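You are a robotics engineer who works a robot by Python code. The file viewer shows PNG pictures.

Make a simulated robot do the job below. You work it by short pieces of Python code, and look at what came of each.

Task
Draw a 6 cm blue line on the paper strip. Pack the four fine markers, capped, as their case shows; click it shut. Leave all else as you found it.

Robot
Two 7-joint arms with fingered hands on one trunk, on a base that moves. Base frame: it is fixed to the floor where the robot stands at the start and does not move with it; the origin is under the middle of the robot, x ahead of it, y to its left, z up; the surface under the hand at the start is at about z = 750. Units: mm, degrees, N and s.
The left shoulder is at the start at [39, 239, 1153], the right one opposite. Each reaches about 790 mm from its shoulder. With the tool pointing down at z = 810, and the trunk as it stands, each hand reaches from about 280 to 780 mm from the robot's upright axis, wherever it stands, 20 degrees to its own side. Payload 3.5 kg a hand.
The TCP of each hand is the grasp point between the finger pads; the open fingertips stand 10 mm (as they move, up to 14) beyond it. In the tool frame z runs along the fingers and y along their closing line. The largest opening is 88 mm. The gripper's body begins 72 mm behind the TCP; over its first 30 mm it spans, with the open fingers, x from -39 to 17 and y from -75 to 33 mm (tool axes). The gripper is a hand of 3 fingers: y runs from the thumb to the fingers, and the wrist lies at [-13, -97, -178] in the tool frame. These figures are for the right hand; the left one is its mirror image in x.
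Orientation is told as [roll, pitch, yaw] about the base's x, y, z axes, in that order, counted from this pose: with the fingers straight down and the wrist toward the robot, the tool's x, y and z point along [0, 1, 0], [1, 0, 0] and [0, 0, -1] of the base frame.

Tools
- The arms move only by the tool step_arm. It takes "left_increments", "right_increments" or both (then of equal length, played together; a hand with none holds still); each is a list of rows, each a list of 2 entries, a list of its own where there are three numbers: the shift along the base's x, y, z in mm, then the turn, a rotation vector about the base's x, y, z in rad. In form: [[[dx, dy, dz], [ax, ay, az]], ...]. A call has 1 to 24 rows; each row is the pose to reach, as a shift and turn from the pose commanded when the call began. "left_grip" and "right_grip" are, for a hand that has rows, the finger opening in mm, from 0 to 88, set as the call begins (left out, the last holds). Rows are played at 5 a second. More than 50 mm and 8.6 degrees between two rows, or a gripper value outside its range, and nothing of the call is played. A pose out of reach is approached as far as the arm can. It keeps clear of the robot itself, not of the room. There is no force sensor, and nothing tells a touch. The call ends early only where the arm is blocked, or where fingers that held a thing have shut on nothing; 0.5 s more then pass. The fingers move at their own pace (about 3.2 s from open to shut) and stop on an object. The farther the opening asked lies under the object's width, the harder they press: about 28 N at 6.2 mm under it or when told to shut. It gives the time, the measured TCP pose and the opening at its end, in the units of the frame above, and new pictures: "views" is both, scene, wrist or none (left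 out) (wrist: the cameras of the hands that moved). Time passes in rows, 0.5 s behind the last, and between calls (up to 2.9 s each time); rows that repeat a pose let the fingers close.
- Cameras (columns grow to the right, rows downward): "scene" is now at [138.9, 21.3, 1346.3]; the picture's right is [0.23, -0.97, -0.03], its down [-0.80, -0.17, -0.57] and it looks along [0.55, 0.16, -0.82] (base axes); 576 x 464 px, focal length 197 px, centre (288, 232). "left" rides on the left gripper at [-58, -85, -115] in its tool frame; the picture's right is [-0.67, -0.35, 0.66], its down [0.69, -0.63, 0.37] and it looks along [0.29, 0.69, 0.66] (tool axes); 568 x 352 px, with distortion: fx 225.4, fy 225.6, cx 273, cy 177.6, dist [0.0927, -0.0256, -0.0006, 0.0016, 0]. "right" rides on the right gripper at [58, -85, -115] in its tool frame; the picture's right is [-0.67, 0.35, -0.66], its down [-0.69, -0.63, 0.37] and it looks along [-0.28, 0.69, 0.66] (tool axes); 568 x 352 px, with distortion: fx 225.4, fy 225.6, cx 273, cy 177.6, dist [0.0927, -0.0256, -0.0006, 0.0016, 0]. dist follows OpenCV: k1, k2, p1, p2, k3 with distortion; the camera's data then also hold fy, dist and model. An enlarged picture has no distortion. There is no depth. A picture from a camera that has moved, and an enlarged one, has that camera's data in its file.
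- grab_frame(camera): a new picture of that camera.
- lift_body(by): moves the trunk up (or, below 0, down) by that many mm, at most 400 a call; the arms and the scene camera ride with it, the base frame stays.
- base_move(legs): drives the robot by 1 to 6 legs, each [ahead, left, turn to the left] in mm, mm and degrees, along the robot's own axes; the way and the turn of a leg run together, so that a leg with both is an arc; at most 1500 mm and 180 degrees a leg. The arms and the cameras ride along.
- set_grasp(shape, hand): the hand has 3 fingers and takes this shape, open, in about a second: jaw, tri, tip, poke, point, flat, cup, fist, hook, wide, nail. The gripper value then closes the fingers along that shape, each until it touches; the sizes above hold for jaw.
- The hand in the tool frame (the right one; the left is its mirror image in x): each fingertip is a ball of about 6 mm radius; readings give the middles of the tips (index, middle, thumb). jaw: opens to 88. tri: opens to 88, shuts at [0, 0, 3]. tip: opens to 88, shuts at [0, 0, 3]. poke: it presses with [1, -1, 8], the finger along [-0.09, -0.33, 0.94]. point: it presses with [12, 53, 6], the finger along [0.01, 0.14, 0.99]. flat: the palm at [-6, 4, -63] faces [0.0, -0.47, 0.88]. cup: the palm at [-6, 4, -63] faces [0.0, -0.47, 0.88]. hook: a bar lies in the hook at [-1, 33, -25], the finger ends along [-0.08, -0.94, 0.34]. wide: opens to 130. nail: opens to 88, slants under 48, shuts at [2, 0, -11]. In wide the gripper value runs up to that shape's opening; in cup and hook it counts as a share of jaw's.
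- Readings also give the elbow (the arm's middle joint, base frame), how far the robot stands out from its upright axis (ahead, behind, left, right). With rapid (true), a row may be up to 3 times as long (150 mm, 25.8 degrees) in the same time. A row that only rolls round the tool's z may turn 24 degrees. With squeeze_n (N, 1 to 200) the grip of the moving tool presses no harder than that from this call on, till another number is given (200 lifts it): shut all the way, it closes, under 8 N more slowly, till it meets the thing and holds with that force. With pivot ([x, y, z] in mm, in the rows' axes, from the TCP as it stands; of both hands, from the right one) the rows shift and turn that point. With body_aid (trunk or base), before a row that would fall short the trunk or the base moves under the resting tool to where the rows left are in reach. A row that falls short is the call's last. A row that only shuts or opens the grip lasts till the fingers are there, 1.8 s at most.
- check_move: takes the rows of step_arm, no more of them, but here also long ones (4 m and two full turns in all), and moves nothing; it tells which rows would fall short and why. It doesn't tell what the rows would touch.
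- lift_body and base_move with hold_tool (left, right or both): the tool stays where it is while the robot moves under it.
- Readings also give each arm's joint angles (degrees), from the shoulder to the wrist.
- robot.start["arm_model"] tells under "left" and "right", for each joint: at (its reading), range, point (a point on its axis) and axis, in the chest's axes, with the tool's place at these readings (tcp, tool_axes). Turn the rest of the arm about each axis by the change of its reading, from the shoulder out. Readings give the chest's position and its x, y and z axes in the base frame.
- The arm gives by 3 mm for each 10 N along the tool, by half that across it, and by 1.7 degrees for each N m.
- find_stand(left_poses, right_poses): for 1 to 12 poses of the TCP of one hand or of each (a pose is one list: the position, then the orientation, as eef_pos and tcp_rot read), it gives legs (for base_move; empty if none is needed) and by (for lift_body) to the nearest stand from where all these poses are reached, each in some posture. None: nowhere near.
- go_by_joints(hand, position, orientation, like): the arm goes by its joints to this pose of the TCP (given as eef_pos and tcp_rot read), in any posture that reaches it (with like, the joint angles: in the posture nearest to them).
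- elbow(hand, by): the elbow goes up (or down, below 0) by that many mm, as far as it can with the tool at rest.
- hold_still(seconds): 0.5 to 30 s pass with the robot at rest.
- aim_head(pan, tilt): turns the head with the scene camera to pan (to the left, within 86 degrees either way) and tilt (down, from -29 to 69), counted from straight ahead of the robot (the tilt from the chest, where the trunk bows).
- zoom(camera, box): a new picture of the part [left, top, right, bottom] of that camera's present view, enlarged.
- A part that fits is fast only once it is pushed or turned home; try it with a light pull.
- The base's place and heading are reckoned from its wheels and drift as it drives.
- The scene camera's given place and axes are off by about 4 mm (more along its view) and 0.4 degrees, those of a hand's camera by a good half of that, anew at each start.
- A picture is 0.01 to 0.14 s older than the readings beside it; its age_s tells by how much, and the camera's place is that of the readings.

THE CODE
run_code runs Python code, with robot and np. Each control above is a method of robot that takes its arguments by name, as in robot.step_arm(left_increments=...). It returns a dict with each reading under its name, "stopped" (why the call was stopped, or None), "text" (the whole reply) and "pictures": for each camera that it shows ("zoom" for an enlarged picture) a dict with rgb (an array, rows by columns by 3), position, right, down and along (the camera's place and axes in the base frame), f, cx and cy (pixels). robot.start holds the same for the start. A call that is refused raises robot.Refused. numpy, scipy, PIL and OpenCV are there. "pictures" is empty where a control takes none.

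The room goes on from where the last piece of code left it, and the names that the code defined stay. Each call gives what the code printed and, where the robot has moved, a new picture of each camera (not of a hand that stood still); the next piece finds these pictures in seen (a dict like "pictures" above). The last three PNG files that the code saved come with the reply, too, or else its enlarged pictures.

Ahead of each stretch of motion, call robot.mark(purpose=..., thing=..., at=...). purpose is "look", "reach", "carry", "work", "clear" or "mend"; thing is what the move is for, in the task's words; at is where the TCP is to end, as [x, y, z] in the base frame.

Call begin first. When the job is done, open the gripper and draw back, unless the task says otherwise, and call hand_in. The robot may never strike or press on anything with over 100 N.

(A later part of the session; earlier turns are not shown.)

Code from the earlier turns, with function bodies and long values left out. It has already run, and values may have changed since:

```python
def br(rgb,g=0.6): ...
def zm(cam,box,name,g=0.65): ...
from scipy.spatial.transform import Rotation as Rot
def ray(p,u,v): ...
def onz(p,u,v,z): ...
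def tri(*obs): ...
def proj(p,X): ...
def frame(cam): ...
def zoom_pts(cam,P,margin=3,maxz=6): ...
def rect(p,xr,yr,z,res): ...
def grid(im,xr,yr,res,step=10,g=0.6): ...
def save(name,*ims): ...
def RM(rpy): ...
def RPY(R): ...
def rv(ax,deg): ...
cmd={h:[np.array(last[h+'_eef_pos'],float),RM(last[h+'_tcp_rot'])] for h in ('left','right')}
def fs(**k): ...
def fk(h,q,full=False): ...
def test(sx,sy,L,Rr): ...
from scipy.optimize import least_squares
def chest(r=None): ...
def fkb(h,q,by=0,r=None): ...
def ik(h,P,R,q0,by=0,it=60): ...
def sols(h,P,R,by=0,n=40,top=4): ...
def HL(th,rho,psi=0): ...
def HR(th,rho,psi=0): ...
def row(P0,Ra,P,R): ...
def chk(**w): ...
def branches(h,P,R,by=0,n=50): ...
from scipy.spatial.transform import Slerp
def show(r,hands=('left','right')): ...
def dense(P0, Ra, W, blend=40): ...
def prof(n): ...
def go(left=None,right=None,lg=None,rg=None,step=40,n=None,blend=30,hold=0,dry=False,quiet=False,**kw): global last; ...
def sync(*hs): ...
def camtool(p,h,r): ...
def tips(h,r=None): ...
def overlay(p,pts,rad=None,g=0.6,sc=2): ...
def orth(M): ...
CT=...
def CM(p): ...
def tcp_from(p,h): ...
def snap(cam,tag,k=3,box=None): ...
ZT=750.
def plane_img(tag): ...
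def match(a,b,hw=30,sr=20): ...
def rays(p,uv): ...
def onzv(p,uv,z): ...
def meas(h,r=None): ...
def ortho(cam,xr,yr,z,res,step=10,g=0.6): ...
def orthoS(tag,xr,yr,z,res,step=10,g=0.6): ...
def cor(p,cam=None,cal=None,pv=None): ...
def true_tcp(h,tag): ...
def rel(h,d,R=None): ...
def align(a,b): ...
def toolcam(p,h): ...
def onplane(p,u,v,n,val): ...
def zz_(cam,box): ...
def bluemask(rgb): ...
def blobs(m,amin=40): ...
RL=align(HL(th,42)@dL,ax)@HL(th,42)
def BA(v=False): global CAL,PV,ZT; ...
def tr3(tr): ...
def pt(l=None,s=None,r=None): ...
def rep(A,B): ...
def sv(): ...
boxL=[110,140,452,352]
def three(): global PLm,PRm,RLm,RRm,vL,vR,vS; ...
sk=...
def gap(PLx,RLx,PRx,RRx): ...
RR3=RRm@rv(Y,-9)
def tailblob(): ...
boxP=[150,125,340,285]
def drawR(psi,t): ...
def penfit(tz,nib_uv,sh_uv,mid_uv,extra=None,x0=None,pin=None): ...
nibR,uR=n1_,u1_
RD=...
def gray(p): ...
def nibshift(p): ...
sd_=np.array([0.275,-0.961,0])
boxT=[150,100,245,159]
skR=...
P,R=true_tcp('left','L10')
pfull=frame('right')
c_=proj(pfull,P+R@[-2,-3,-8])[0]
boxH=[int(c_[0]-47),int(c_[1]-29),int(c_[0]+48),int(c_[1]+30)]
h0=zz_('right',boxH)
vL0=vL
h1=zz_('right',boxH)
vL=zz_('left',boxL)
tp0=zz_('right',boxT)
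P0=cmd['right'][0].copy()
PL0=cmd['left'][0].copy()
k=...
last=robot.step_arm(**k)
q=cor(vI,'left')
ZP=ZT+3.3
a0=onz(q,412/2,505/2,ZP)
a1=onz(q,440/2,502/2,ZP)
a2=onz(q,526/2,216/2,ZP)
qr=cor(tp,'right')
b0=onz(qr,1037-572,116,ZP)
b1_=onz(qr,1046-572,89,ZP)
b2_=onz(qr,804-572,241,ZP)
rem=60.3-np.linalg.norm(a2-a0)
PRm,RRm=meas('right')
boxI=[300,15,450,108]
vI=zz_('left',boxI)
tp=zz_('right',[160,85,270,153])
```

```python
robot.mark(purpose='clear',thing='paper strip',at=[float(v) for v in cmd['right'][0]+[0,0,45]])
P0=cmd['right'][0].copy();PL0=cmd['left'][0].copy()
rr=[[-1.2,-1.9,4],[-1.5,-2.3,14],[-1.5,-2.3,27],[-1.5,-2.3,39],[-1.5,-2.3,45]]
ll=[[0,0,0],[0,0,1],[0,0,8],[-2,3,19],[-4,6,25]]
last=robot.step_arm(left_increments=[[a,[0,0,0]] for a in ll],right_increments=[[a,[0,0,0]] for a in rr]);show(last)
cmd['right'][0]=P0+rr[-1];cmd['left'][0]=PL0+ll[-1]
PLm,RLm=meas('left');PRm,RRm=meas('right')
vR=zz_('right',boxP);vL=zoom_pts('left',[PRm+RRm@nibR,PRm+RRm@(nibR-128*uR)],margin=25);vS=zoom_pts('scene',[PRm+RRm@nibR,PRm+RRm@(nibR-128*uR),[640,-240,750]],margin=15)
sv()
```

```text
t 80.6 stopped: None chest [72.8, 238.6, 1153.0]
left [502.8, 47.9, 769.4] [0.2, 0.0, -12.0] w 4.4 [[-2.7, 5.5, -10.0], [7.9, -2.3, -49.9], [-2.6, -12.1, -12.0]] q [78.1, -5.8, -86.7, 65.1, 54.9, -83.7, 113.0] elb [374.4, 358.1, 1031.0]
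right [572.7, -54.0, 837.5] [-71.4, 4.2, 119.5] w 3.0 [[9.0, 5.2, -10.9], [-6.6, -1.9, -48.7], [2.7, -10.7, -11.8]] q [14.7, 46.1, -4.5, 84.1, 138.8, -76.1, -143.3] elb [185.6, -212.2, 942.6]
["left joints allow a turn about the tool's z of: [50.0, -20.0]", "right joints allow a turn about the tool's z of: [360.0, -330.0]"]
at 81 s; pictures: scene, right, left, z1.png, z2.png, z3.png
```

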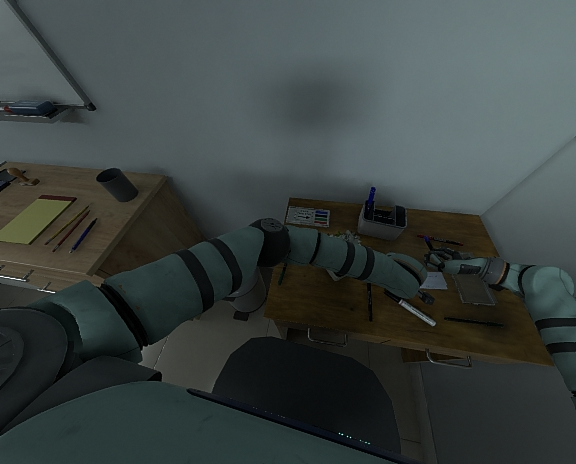

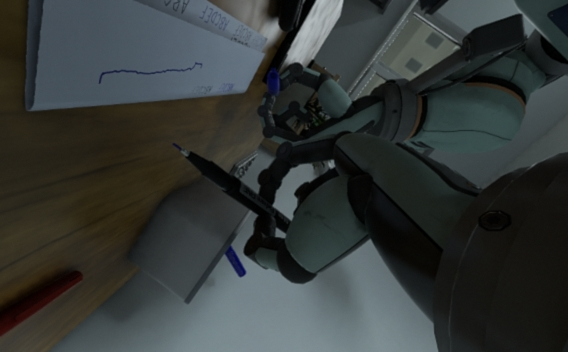

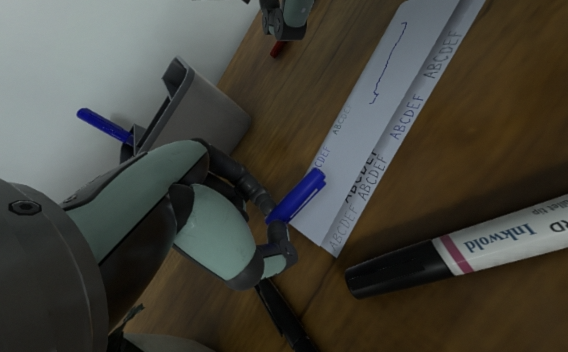

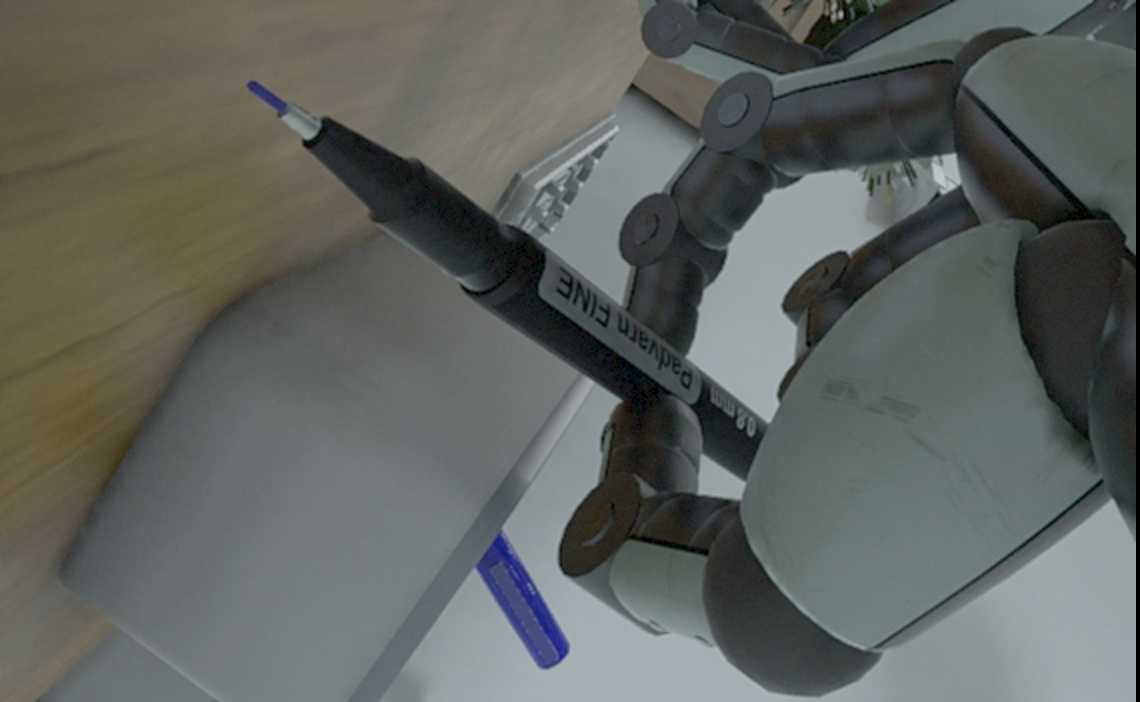

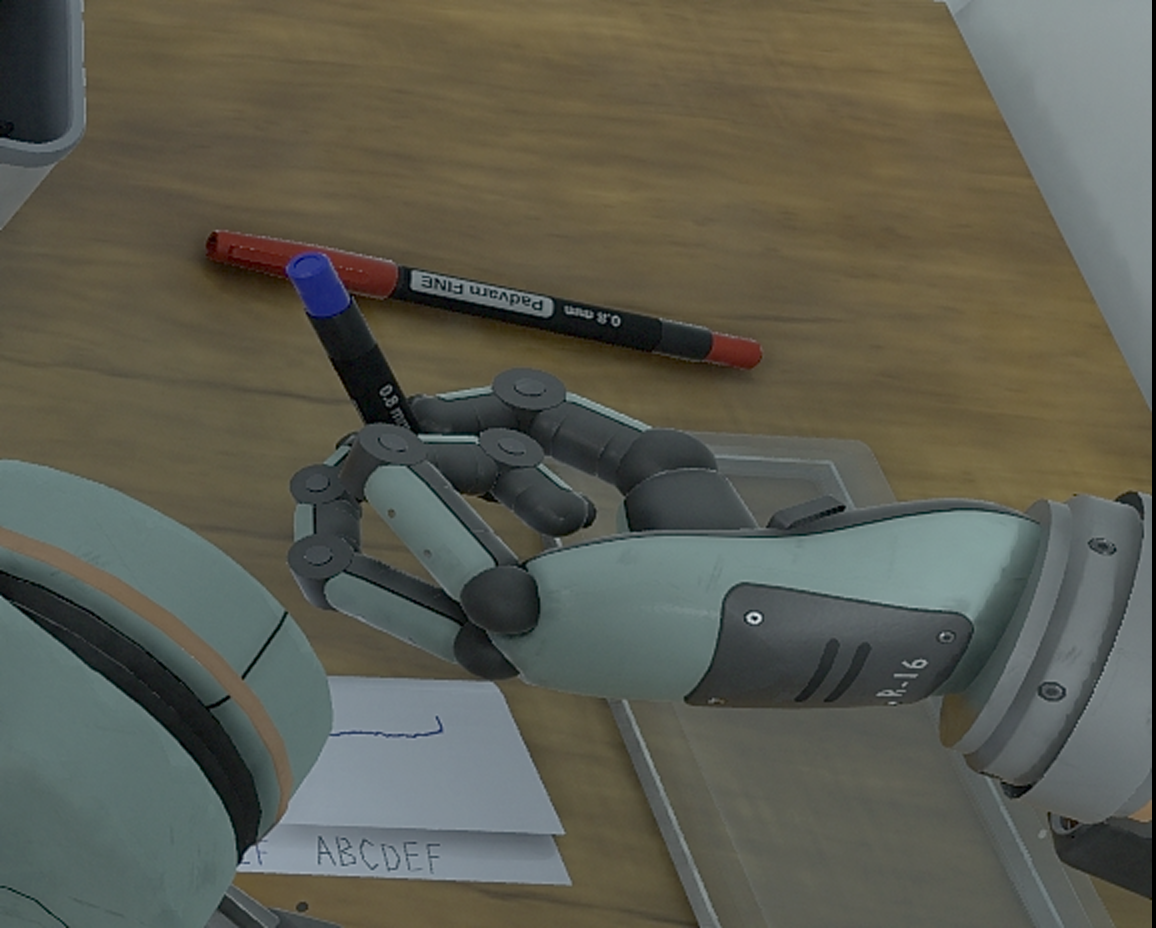

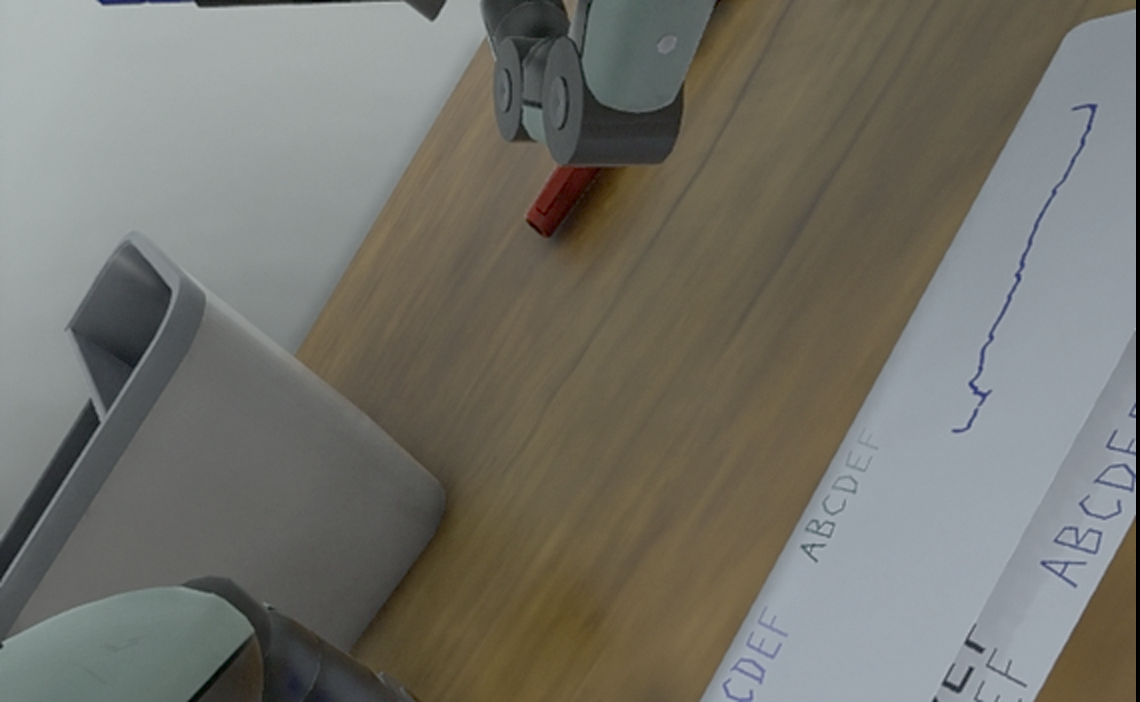

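```python
q=cor(vL,'left')
for z in (751,753): print(z,np.linalg.norm(onz(q,953/2,431/2,z)-onz(q,1094/2,105/2,z)),np.linalg.norm(onz(q,968/2,428/2,z)-onz(q,1074/2,109/2,z)))
a,d=ray(cor(vS,'scene'),308/2-.25,266/2-.25)
n1_,u1_,f_=penfit(toolcam(vR,'right'),(249,83),(489,259),(757,449),(RRm.T@(a-PRm),RRm.T@d),pin=np.array([5.8,-2.3,-10.8]));print(n1_,u1_,f_)
nibR,uR=n1_,u1_
mouthL=np.array([3,-3.5,-10.5]);dcap=np.array([48,-2,4.5]);dcap/=np.linalg.norm(dcap)
PLc=np.array([450,305,965.]);RLc=RL;dW=RLc@dcap;M=PLc+RLc@mouthL
ballsL=[(p_,7.5) for p_ in sk]+[(np.array(p_,float),r_) for p_,r_ in (([-3,-30,-60],16),([3,5,-80],24),([8,-25,-100],30),([12,-60,-135],45),([-58,-85,-115],17),([-66,-105,-135],17),([-45,-1.5,-15],7),([-22,-2.5,-12.5],7))]
ballsR=[(p_,7.5) for p_ in skR]+[(p_*[-1,1,1],r_) for p_,r_ in ballsL[len(sk):-2]]
def gap2(PLx,RLx,PRx,RRx,bl=None,br_=None):
    return min(np.linalg.norm(PLx+RLx@a-PRx-RRx@b)-ra-rb for a,ra in (bl or ballsL) for b,rb in (br_ or ballsR))
for roll in (-30,-15,0,15,30):
    Rr=rv(dW,roll)@align(RR3@uR,-dW)@RR3; Pr=M-34*dW-Rr@nibR
    qq,ok=ik('right',Pr,Rr,[47,38,-52,114,94,-30,-61])
    print(roll,'gap',round(gap2(PLc,RLc,Pr,Rr),1),Pr,'cam',Pr+Rr@CT['right'][0],'wrist',Pr+Rr@[-13,-97,-178],qq.round(0),ok)
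```

```text
751 61.96246757099208 61.950843998608754
753 61.025111447099796 61.0136637138523
[ 67.36 -29.91 -36.4 ] [ 0.85 -0.39 -0.36] [ 0.7 -0.4  0.2 -1.1  0.2 -0.4 -0.6  0.8  1.   0.2  0.3 -0.4  1.   0. ]
-30 gap 2.5 [494.02 318.59 986.78] cam [357.97 245.11 988.19] wrist [ 355.59  195.38 1069.94] [ 35.  10. -42. 127.  26. -76.   3.] True
-15 gap 7.6 [493.76 320.61 986.94] cam [367.81 232.07 972.4 ] wrist [ 374.33  165.34 1040.72] [ 30.  14. -38. 125.  32. -54.  -8.] True
0 gap 7.6 [493.25 322.48 987.55] cam [378.62 224.27 954.01] wrist [ 395.58  145.26 1005.31] [ 27.  17. -36. 120.  47. -32. -25.] True
15 gap 9.0 [492.55 324.09 988.57] cam [389.65 222.24 934.25] wrist [417.88 136.51 966.15] [ 29.  23. -40. 112. 102. -12. -78.] True
30 gap 12.1 [491.69 325.32 989.94] cam [400.17 226.11 914.49] wrist [439.72 139.69 925.89] [  23.   11.  -30.  102.  140.  -36. -103.] True
at 81 s; pictures: none, as the robot has not moved
```

```python
sync()
RLc=rv(dW,-12)@RL;M=PLc+RLc@mouthL
RRc=rv(dW,-8)@align(RR3@uR,-dW)@RR3; PRc=M+14*dW-RRc@nibR
def mid(Ra,Rb,s): return Slerp([0,1],Rot.from_matrix([Ra,Rb]))(s).as_matrix()
WL=[(np.array([475,66,885.]),cmd['left'][1]),(np.array([420,185,975.]),mid(cmd['left'][1],RLc,0.4)),(PLc,RLc)]
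WR=[(np.array([575,-30,990.]),cmd['right'][1]),(np.array([565,170,1025.]),mid(cmd['right'][1],RRc,0.7)),(PRc,RRc)]
Pl,Rl,_=dense(*cmd['left'],WL,40);Pr,Rr,_=dense(*cmd['right'],WR,40)
bR=ballsR+[(nibR,2)]
for i in list(range(0,400,40))+[399]: print(Pl[i],Pr[i],'rcam',Pr[i]+Rr[i]@CT['right'][0],'gap',round(gap2(Pl[i],Rl[i],Pr[i],Rr[i],None,bR)))
r=go(left=WL,right=WR,step=42,blend=40,dry=True)
```

```text
[501.13  48.27 767.99] [572.25 -55.23 837.71] rcam [ 503.5 -193.2  825.5] gap 59
[485.28  59.03 838.97] [573.23 -46.25 891.94] rcam [ 504.48 -184.22  879.73] gap 63
[469.19  78.96 893.79] [574.21 -37.26 946.17] rcam [ 505.46 -175.23  933.96] gap 84
[452.68 114.29 921.52] [574.21 -17.17 986.93] rcam [ 503.01 -153.7   972.73] gap 104
[436.17 150.02 948.54] [572.2   25.92 999.79] rcam [ 493.24 -105.59  980.32] gap 105
[422.92 184.05 971.36] [ 569.86   72.85 1008.  ] rcam [481.99 -52.16 984.25] gap 108
[426.13 209.52 972.96] [ 567.51  119.77 1016.21] rcam [470.69   2.09 989.96] gap 99
[432.14 233.54 970.95] [ 564.04  167.73 1022.32] rcam [458.95  57.53 995.39] gap 91
[438.14 257.56 968.95] [ 555.87  219.99 1019.65] rcam [444.79 115.69 993.31] gap 71
[444.15 281.58 966.95] [ 546.04  273.78 1013.9 ] rcam [429.92 174.79 988.85] gap 36
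[450. 305. 965.] [ 536.46  326.22 1008.3 ] rcam [415.69 232.45 985.2 ] gap 11
20 rows: every row is in reach
left fingertips at the last pose, as now bent (base frame): [[442.0, 309.0, 974.0], [436.0, 347.0, 992.0], [449.0, 322.0, 963.0]]
right fingertips at the last pose, as now bent (base frame): [[524.0, 330.0, 1014.0], [510.0, 298.0, 1038.0], [527.0, 314.0, 1007.0]]
at 81 s; pictures: scene
```

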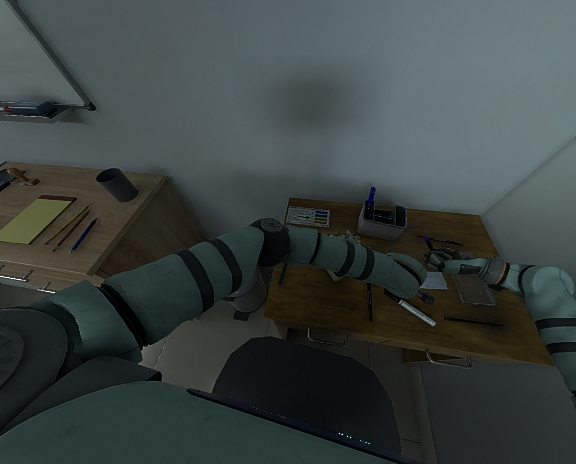

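```python
robot.mark(purpose='carry',thing='blue fine marker to its cap',at=[float(v) for v in PRc])
go(left=WL,right=WR,step=42,blend=40)
boxR=[40,20,410,249];boxS=[240,160,360,257]
three();sv()
```

```text
left err [ 2.3  -1.52  0.35] [-0.06  0.23 -0.28]
right err [-0.76 -1.38  1.61] [-0.1   0.11  0.25]
t 85.8 stopped: None chest [74.7, 240.1, 1150.5]
left [450.9, 305.4, 967.2] [51.8, -45.6, -123.4] w 4.3 [[-2.7, 5.5, -10.0], [7.9, -2.3, -49.9], [-2.6, -12.1, -12.0]] q [88.8, 69.6, -117.0, 120.1, -108.0, -56.1, 172.0] elb [339.0, 691.7, 1181.5]
right [537.8, 324.9, 1009.2] [-41.1, -43.0, 89.5] w 3.0 [[9.0, 5.2, -10.9], [-6.6, -1.9, -48.7], [2.7, -10.7, -11.8]] q [35.8, 15.7, -32.7, 117.5, 44.5, -44.4, -15.2] elb [288.3, -42.0, 898.6]
["left joints allow a turn about the tool's z of: [170.0, -10.0]", "right joints allow a turn about the tool's z of: [20.0, -320.0]"]
at 86 s; pictures: scene, right, left, z1.png, z2.png, z3.png
```

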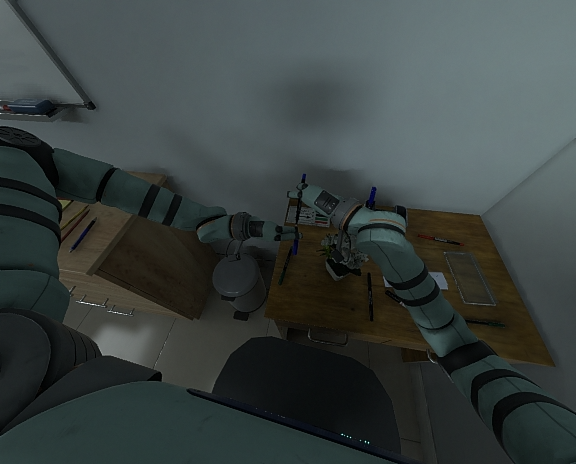

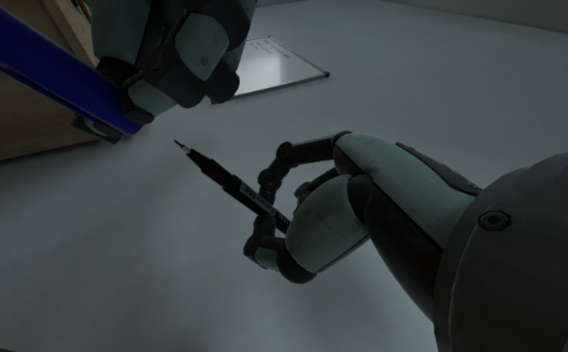

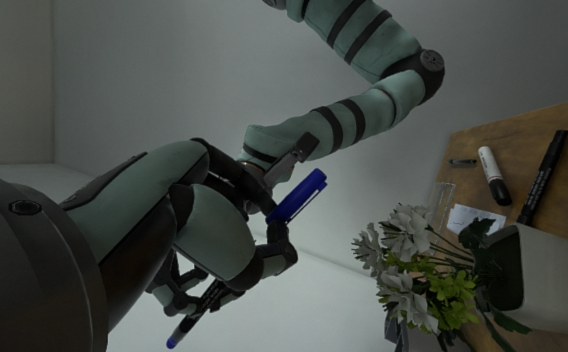

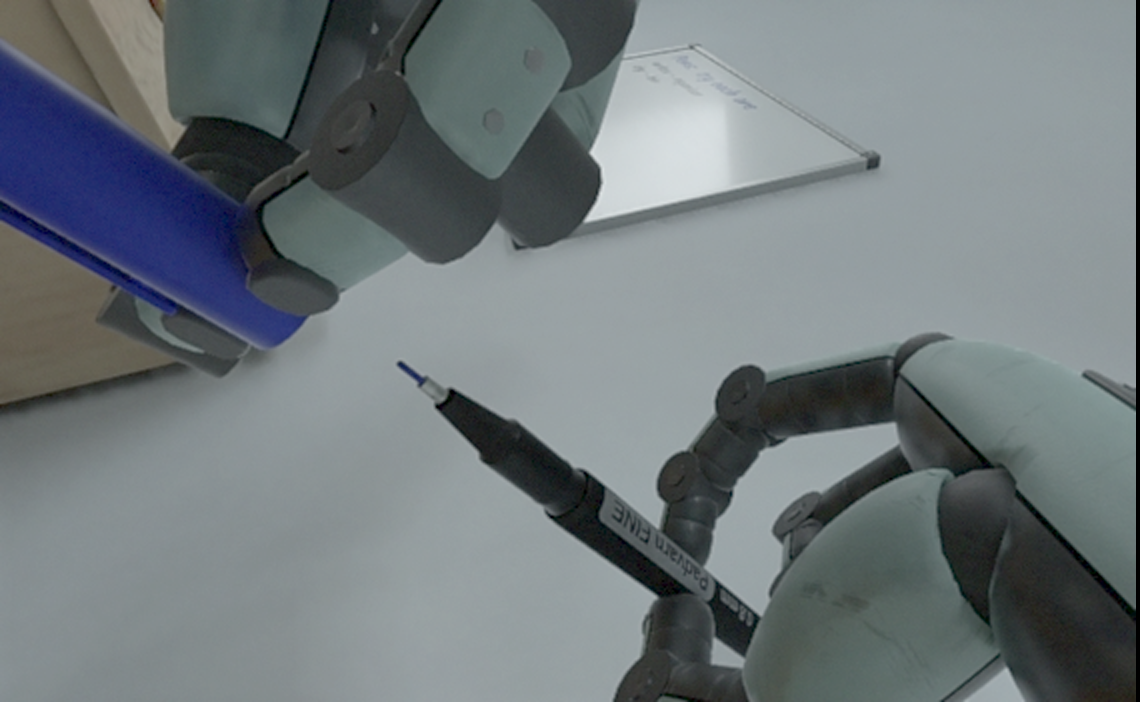

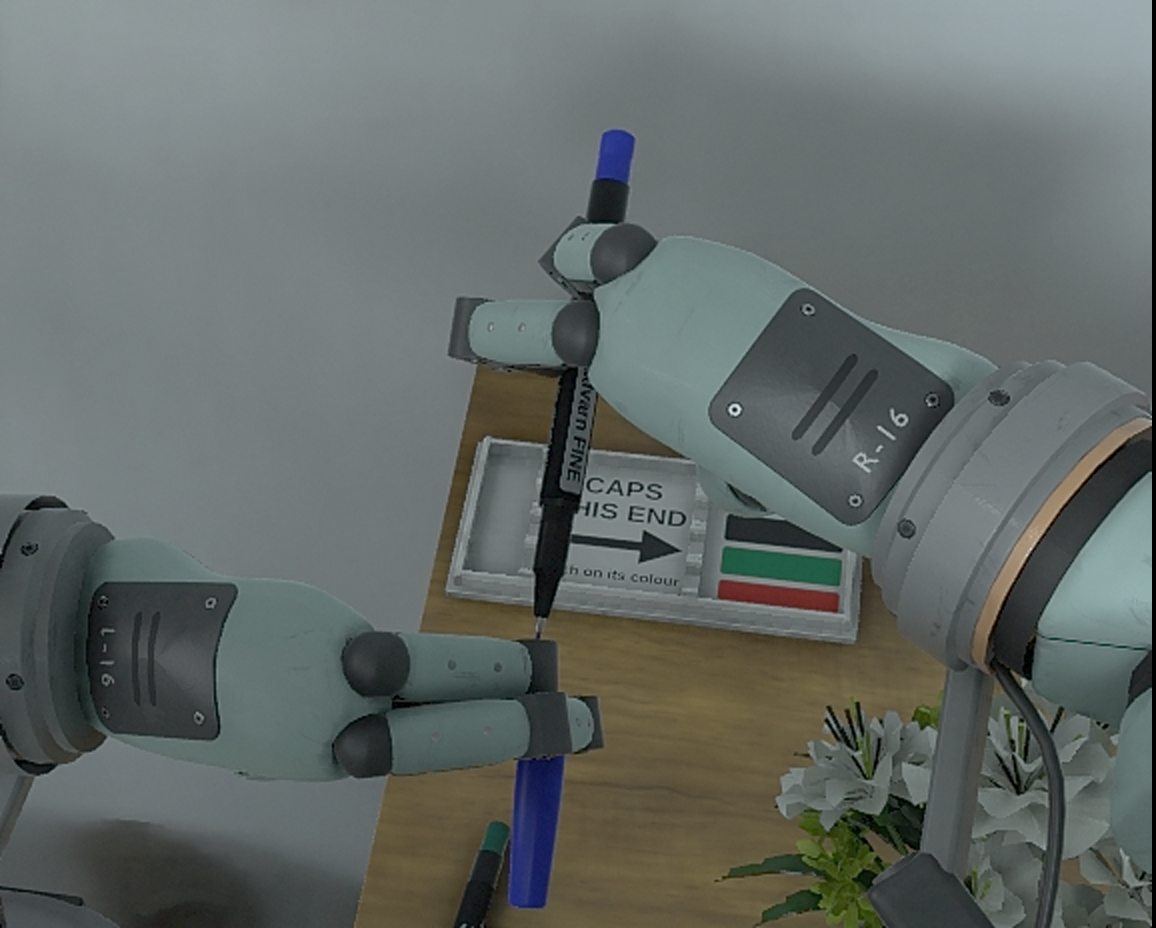

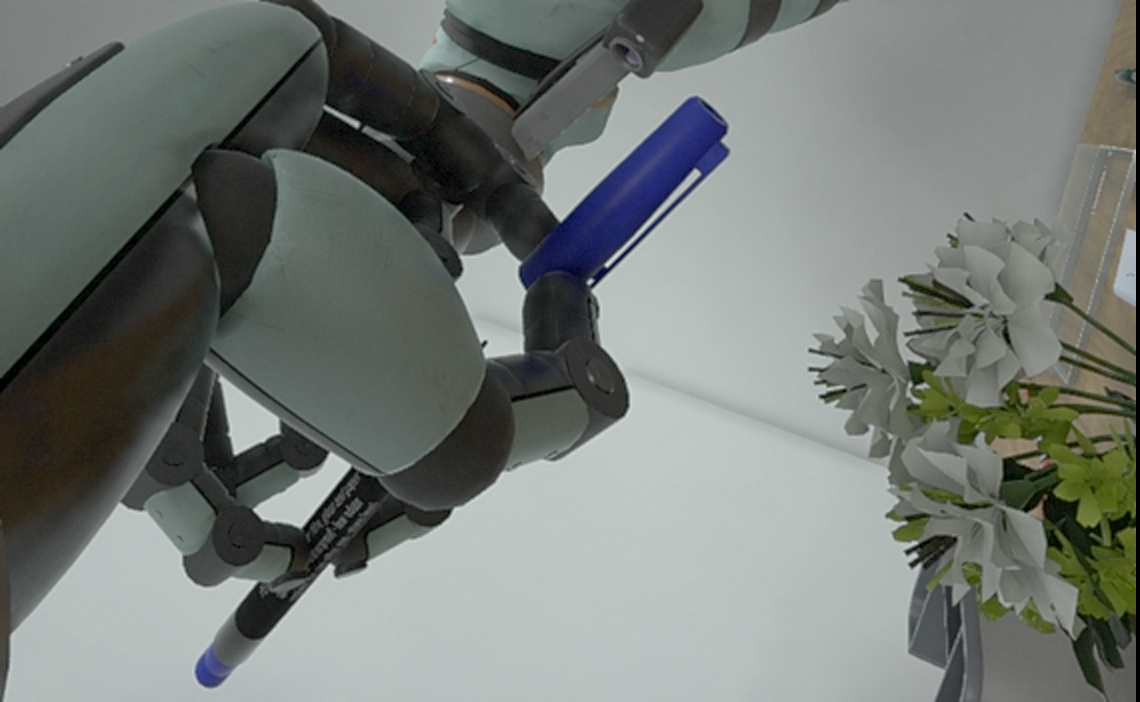

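```python
def V(c): return cor({'left':vL,'scene':vS,'right':vR}[c],c)
def r2(c,*uvs):
    ds=[ray(V(c),u/2-.25,v/2-.25) for u,v in uvs];d=sum(a[1] for a in ds);return ds[0][0],d/np.linalg.norm(d)
def linefit(p0,d0,pts,hits):
    # pts: (ray, s) rays through the axis point at s; hits: rays that meet the axis somewhere
    def res(x):
        p_=x[:3];u=x[3:]/np.linalg.norm(x[3:]);o=[np.linalg.norm(x[3:])-1]
        for (a,d),s in pts:o+=list(np.cross(d,p_+s*u-a))
        for a,d in hits:c=np.cross(d,u);o.append(c@(p_-a)/np.linalg.norm(c))
        return o
    s=least_squares(res,np.r_[p0,d0]);print('res',np.round(s.fun[1:],1));return s.x[:3],s.x[3:]/np.linalg.norm(s.x[3:])
Ac,dc=linefit(M-48*dW,dW,[(r2('left',(711,113)),0),(r2('scene',(527,906)),0)],[r2('left',(556,226),(597,268)),r2('scene',(517,760),(565,760)),r2('right',(240,205),(178,301))])
Np,dp=linefit(M+14*dW,dW,[(r2('left',(487,341)),0),(r2('right',(399,362)),0),(r2('left',(209,672)),127),(r2('scene',(618,132)),127)],[r2('scene',(541,616)),r2('right',(552,517),(590,472)),r2('right',(715,640),(742,606)),r2('scene',(541,500),(580,503))])
Mc=Ac+48*dc
print('cap in left',RLm.T@(Ac-PLm),RLm.T@dc,'pen in right',RRm.T@(Np-PRm),RRm.T@-dp)
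e=Np-Mc;print('nib-mouth along',e@dc,'lateral',e-(e@dc)*dc,'angle',np.degrees(np.cross(dp,dc)))
save('z1.png',overlay(V('right'),[Ac+s*dc for s in (20,30,40,48,55,62)]+[Np+s*dp for s in (0,34)],g=.5));save('z2.png',overlay(V('left'),[Ac+s*dc for s in (0,20,30,40,48,55,62)]+[Np+s*dp for s in (0,34,127)]))
```

```text
res [ 0.4 -0.  -0.7  0.2 -0.8 -0.   1.2 -0.5  1.3]
res [-1.6 -1.4 -0.7 -0.6  0.2 -0.9 -0.7 -1.2 -0.1 -0.1  0.5  0.  -0.3  1.6  1.1 -0.6]
cap in left [-44.27  -2.99 -11.65] [1.   0.03 0.02] pen in right [ 67.73 -27.69 -34.11] [ 0.87 -0.35 -0.35]
nib-mouth along 12.736045407928216 lateral [ 0.14  3.28 -0.76] angle [-1.52 -6.61  3.36]
at 86 s; pictures: z1.png, z2.png
```

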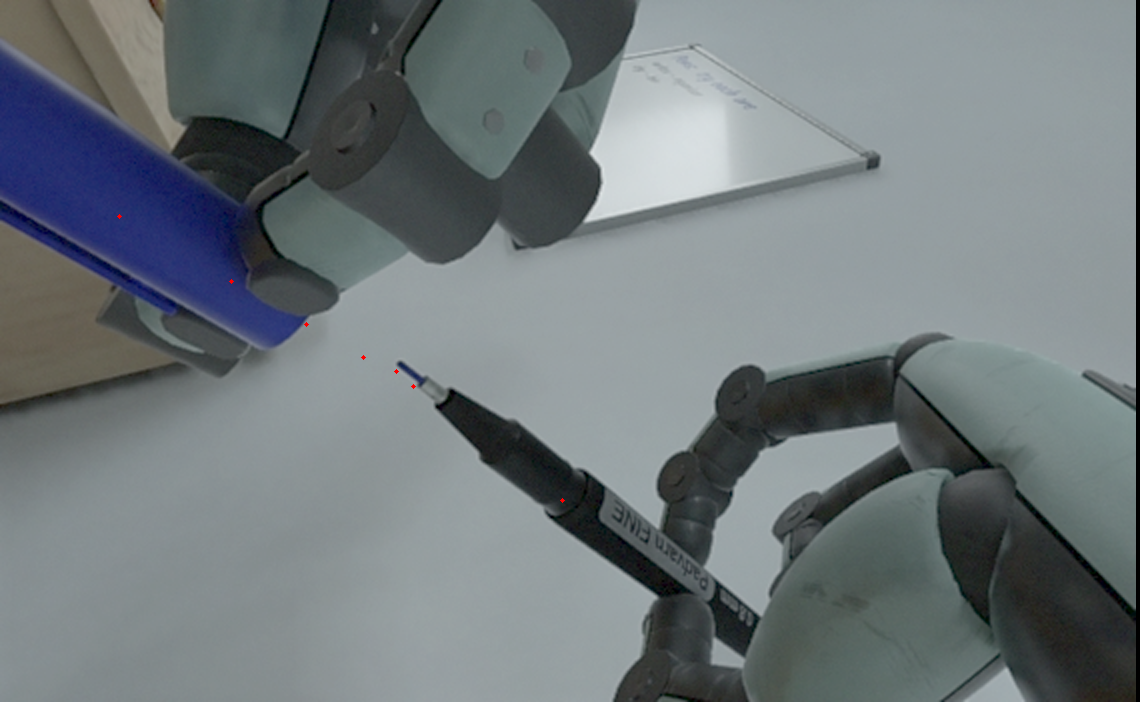

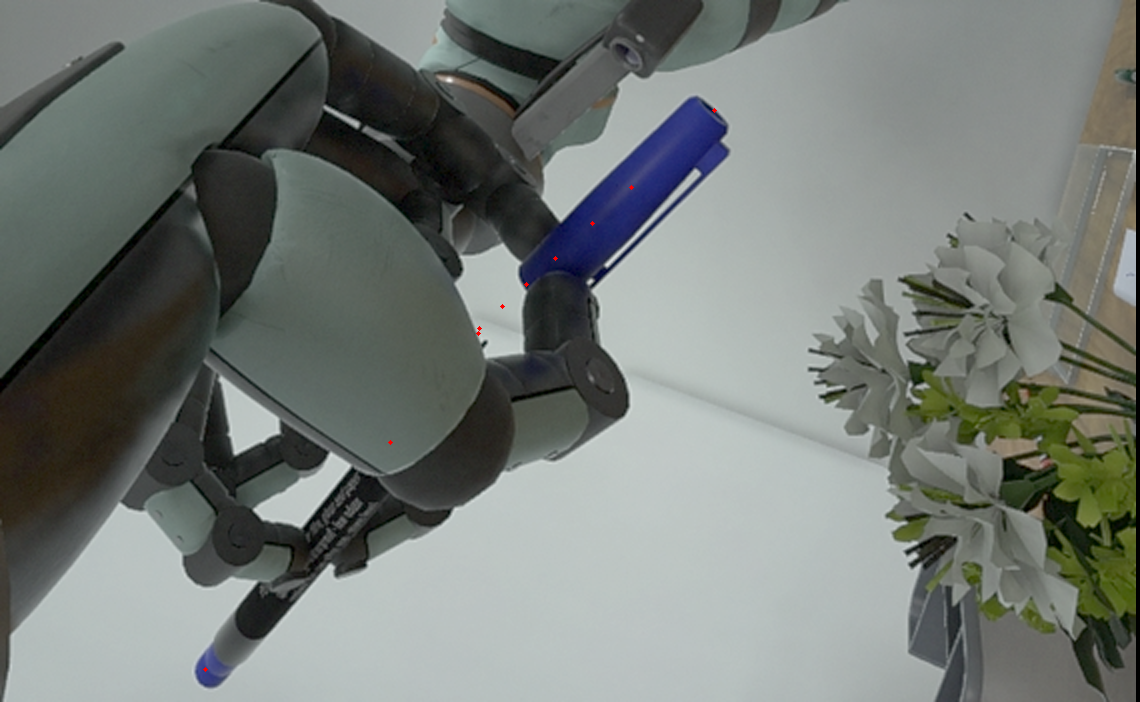

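```python
def r2(c,*uvs):
    ds=[ray(V(c),u/2-.25,v/2-.25) for u,v in uvs];d=sum(a[1] for a in ds);return ds[0][0],d/np.linalg.norm(d),['left','scene','right'].index(c)
def jointfit(lines):
    n=len(lines)
    def res(x):
        off=x[6*n:].reshape(3,3);o=list(off.ravel()/1.5*0.3)
        for k,(p0,d0,pts,hits) in enumerate(lines):
            p_=x[6*k:6*k+3];u=x[6*k+3:6*k+6];o.append(np.linalg.norm(u)-1);u=u/np.linalg.norm(u)
            for (a,d,ci),s in pts:o+=list(np.cross(d,p_+s*u-a-off[ci]))
            for a,d,ci in hits:c=np.cross(d,u);o.append(c@(p_-a-off[ci])/np.linalg.norm(c))
        return o
    s=least_squares(res,np.concatenate([np.r_[l[0],l[1]] for l in lines]+[np.zeros(9)]));print('res',np.round(s.fun[9:],1),'off',s.x[6*n:])
    return [(s.x[6*k:6*k+3],s.x[6*k+3:6*k+6]/np.linalg.norm(s.x[6*k+3:6*k+6])) for k in range(n)]
(Ac,dc),(Np,dp)=jointfit([(Ac,dc,[(r2('left',(711,113)),0),(r2('scene',(527,906)),0)],[r2('left',(556,226),(597,268)),r2('scene',(517,760),(565,760)),r2('right',(240,205),(178,301))]),
 (Np,dp,[(r2('left',(487,341)),0),(r2('right',(399,362)),0),(r2('left',(209,672)),127),(r2('scene',(618,132)),127)],[r2('scene',(541,616)),r2('right',(552,517),(590,472)),r2('right',(715,640),(742,606)),r2('scene',(541,500),(580,503))])])
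def relrep():
    global Mc
    Mc=Ac+48*dc
    print('cap in left',RLm.T@(Ac-PLm),RLm.T@dc,'pen in right',RRm.T@(Np-PRm),RRm.T@-dp)
    e=Np-Mc;print('nib-mouth along',e@dc,'lateral',e-(e@dc)*dc,'angle',np.degrees(np.cross(dp,dc)))
relrep()
Q=align(dp,dc);tN=Mc+3*dc
newP=tN+Q@(PRm-Np);print('gap at the end',gap2(PLm,RLm,newP-37*dc,Q@RRm))
go(right=[(cmd['right'][0]+newP-PRm,Q@cmd['right'][1])],n=4)
three();sv()
```

```text
res [-0.   0.1 -0.  -0.1  0.  -0.1  0.  -0.1  0.  -0.1  0.  -0.3 -0.2  0.  -0.1  0.  -0.1  0.1  0.1 -0.  -0.   0.1 -0.   0.1  0.4 -0.3 -0.2] off [-1.97  0.48  1.39  1.02 -0.07 -0.95  0.96 -0.41 -0.44]
cap in left [-44.27  -0.79 -12.56] [1.   0.   0.05] pen in right [ 67.4  -28.11 -34.79] [ 0.87 -0.35 -0.34]
nib-mouth along 12.597922202115388 lateral [-0.08  3.68 -0.46] angle [-1.22 -4.16  2.62]
gap at the end 5.689483595093019
right err [-0.41 -0.46  1.12] [ 0.03 -0.15  0.06]
t 87.1 stopped: None chest [74.5, 240.1, 1150.6]
right [525.5, 325.9, 1008.3] [-47.0, -41.7, 95.9] w 3.0 [[9.0, 5.2, -10.9], [-6.6, -1.9, -48.7], [2.7, -10.7, -11.8]] q [35.7, 18.5, -35.0, 118.8, 45.0, -40.2, -19.8] elb [290.0, -56.3, 900.5]
["right joints allow a turn about the tool's z of: [30.0, -290.0]"]
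at 87 s; pictures: scene, right, z1.png, z2.png, z3.png
```

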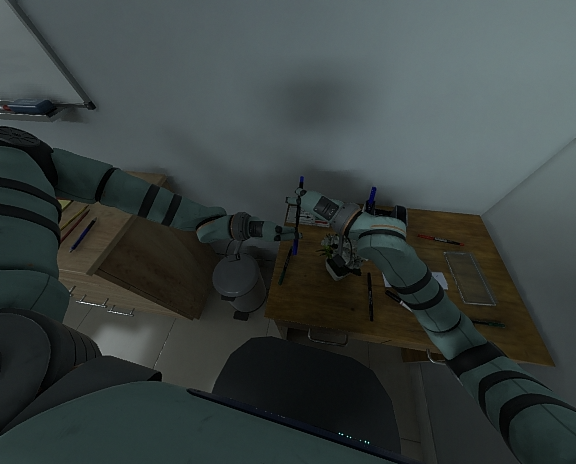

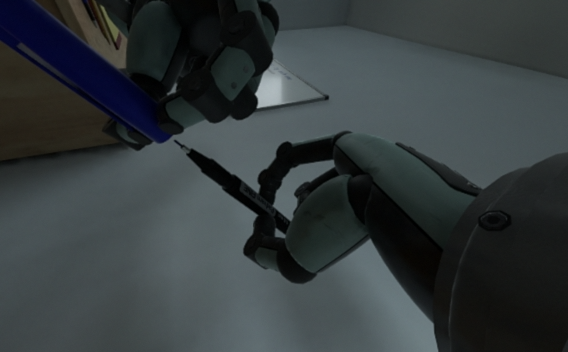

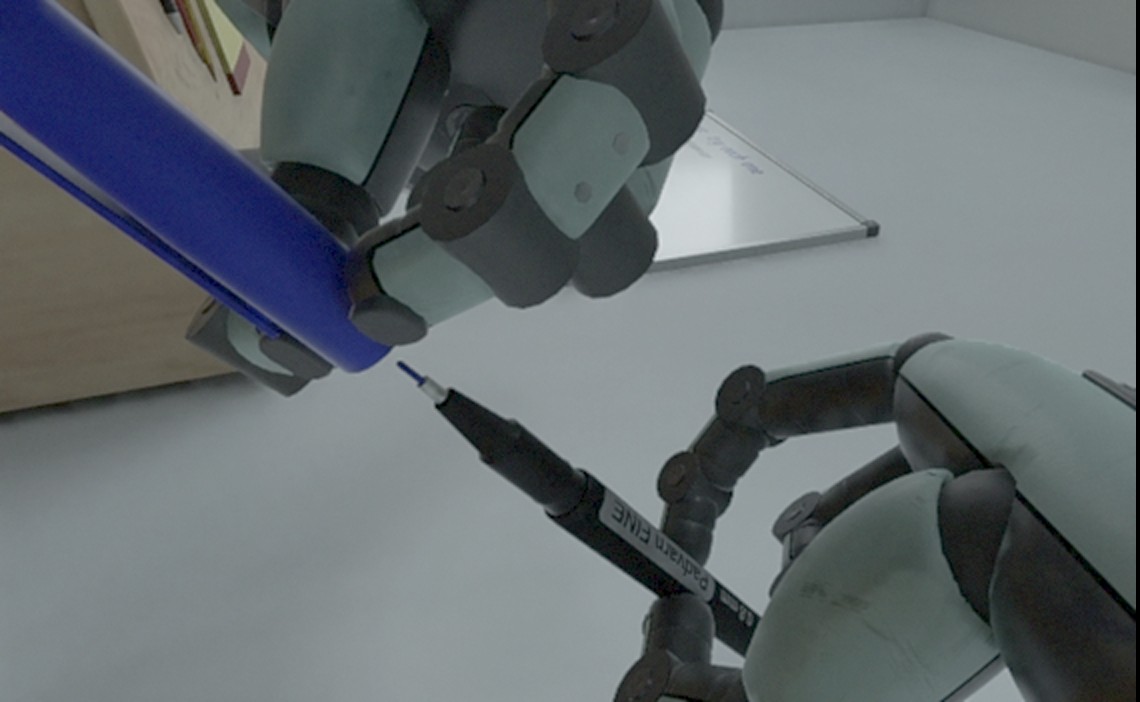

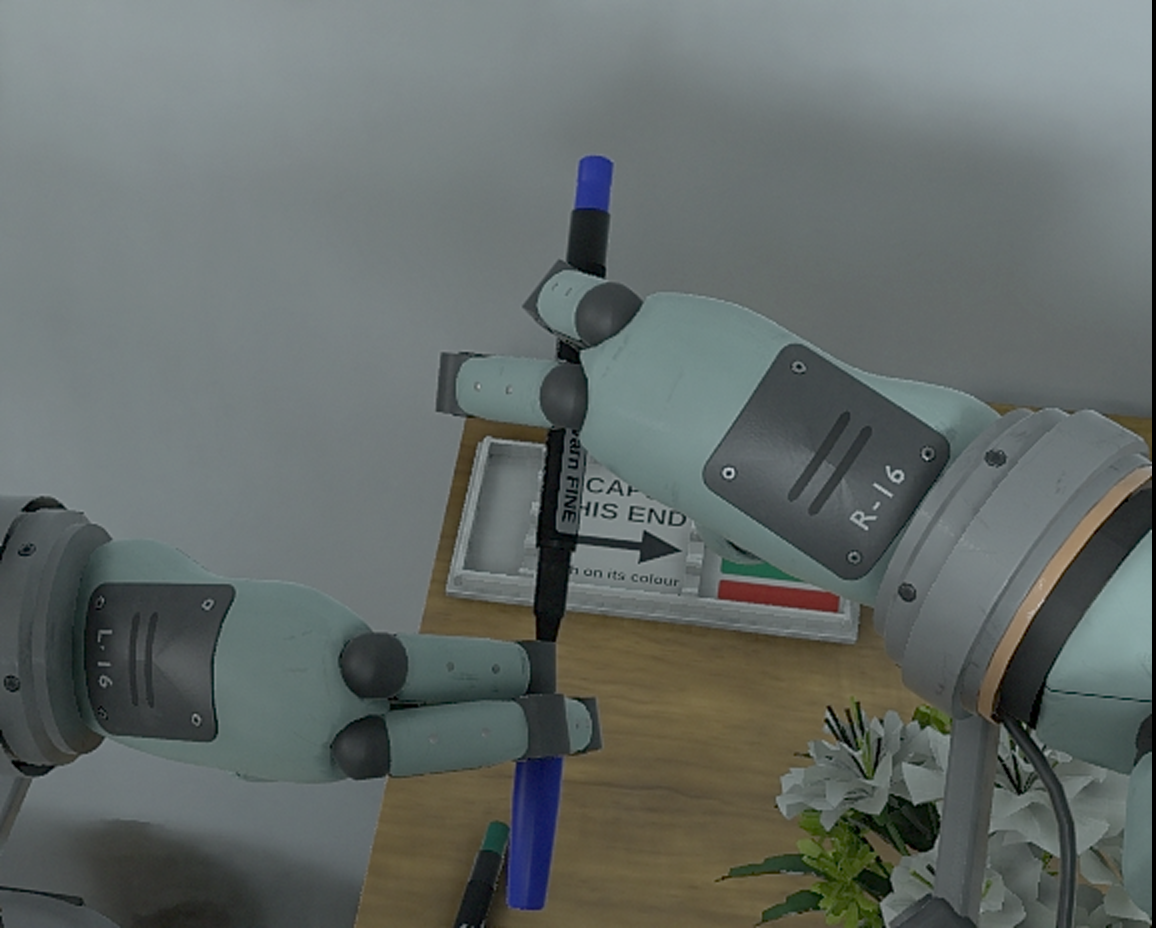

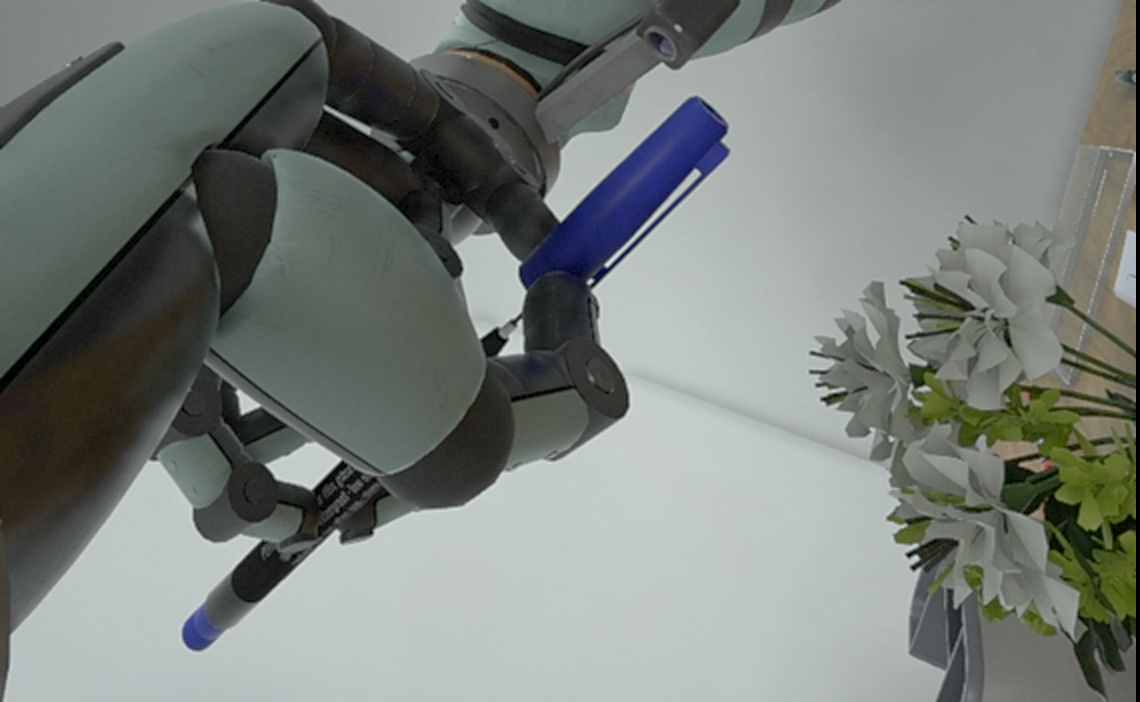

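```python
boxLn=[228,185,323,244];boxRn=[125,100,235,168]
nL=zz_('left',boxLn);nR=zz_('right',boxRn)
(Ac,dc),(Np,dp)=jointfit([(Ac,dc,[(r2('left',(711,113)),0),(r2('scene',(525,908)),0)],[r2('left',(556,226),(597,268)),r2('scene',(514,761),(562,761)),r2('right',(330,233),(255,311))]),
 (Np,dp,[(r2('left',(499,335)),8.2),(r2('right',(399,362)),0),(r2('left',(197,635)),127),(r2('scene',(596,158)),127)],[r2('scene',(536,636),(558,637)),r2('right',(552,517),(590,472)),r2('right',(715,640),(742,606)),r2('scene',(537,543),(576,545))])])
relrep()
pts_=[Ac+s*dc for s in (20,30,40,48,55,62)]
save('z1.png',overlay(nL,[[0,0,0]]));save('z2.png',overlay(nR,[[0,0,0]],g=.5))
```

```text
res [-0.   0.  -0.  -0.   0.  -0.   0.  -0.2  0.  -0.2 -0.  -0.2 -0.1 -0.   0.  -0.   0.   0.   0.  -0.  -0.   0.   0.  -0.   0.4 -0.2 -0. ] off [-0.11 -0.01 -0.34  0.48 -0.22 -0.18 -0.36  0.24  0.51]
cap in left [-43.65  -2.42 -10.6 ] [ 1.   -0.    0.04] pen in right [ 68.18 -27.16 -36.33] [ 0.87 -0.35 -0.35]
nib-mouth along 2.9486486306371402 lateral [ 0.51  0.85 -0.96] angle [-0.38  0.04  0.6 ]
at 87 s; pictures: z1.png, z2.png
```

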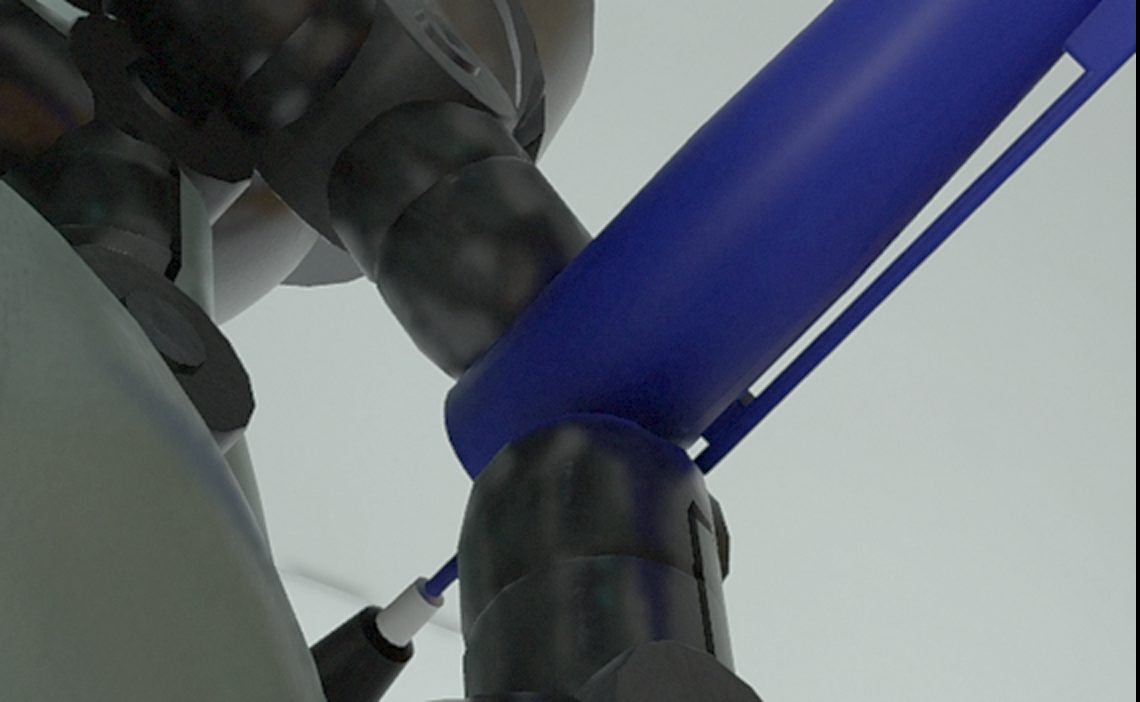

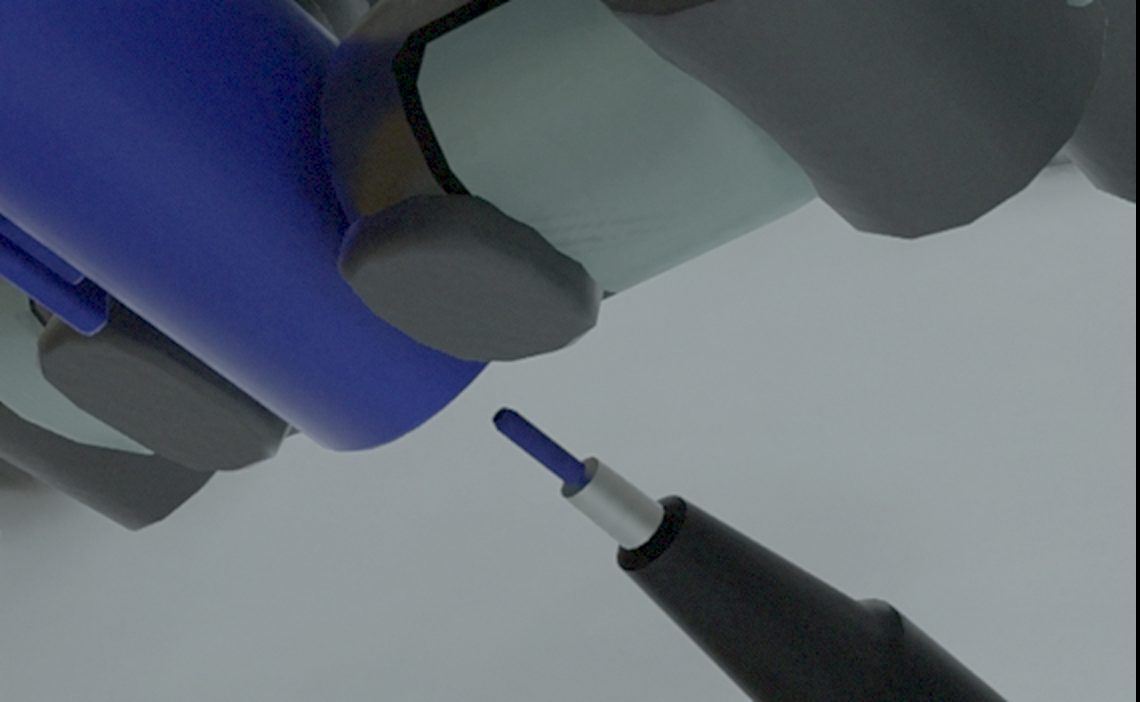

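```python
e=Np-Mc;lat=e-(e@dc)*dc
robot.mark(purpose='work',thing='blue fine marker (push its cap on)',at=[float(v) for v in PRm-45*dc])
P0=cmd['right'][0].copy();Rc=cmd['right'][1]
go(right=[(P0-lat-3*dc,Rc),(P0-lat-28*dc,Rc)],n=6,blend=0)
three();sv()
```

```text
right err [1.01 1.99 1.72] [ 0.03 -0.02  0.09]
t 89.4 stopped: None chest [74.4, 240.1, 1150.6]
right [502.0, 322.9, 996.5] [-46.9, -41.8, 95.9] w 3.0 [[9.0, 5.2, -10.9], [-6.6, -1.9, -48.7], [3.3, -11.1, -10.5]] q [31.2, 18.3, -36.3, 122.5, 42.1, -40.5, -19.9] elb [263.5, -59.2, 885.2]
["right joints allow a turn about the tool's z of: [30.0, -260.0]"]
at 89 s; pictures: scene, right, z1.png, z2.png, z3.png
```

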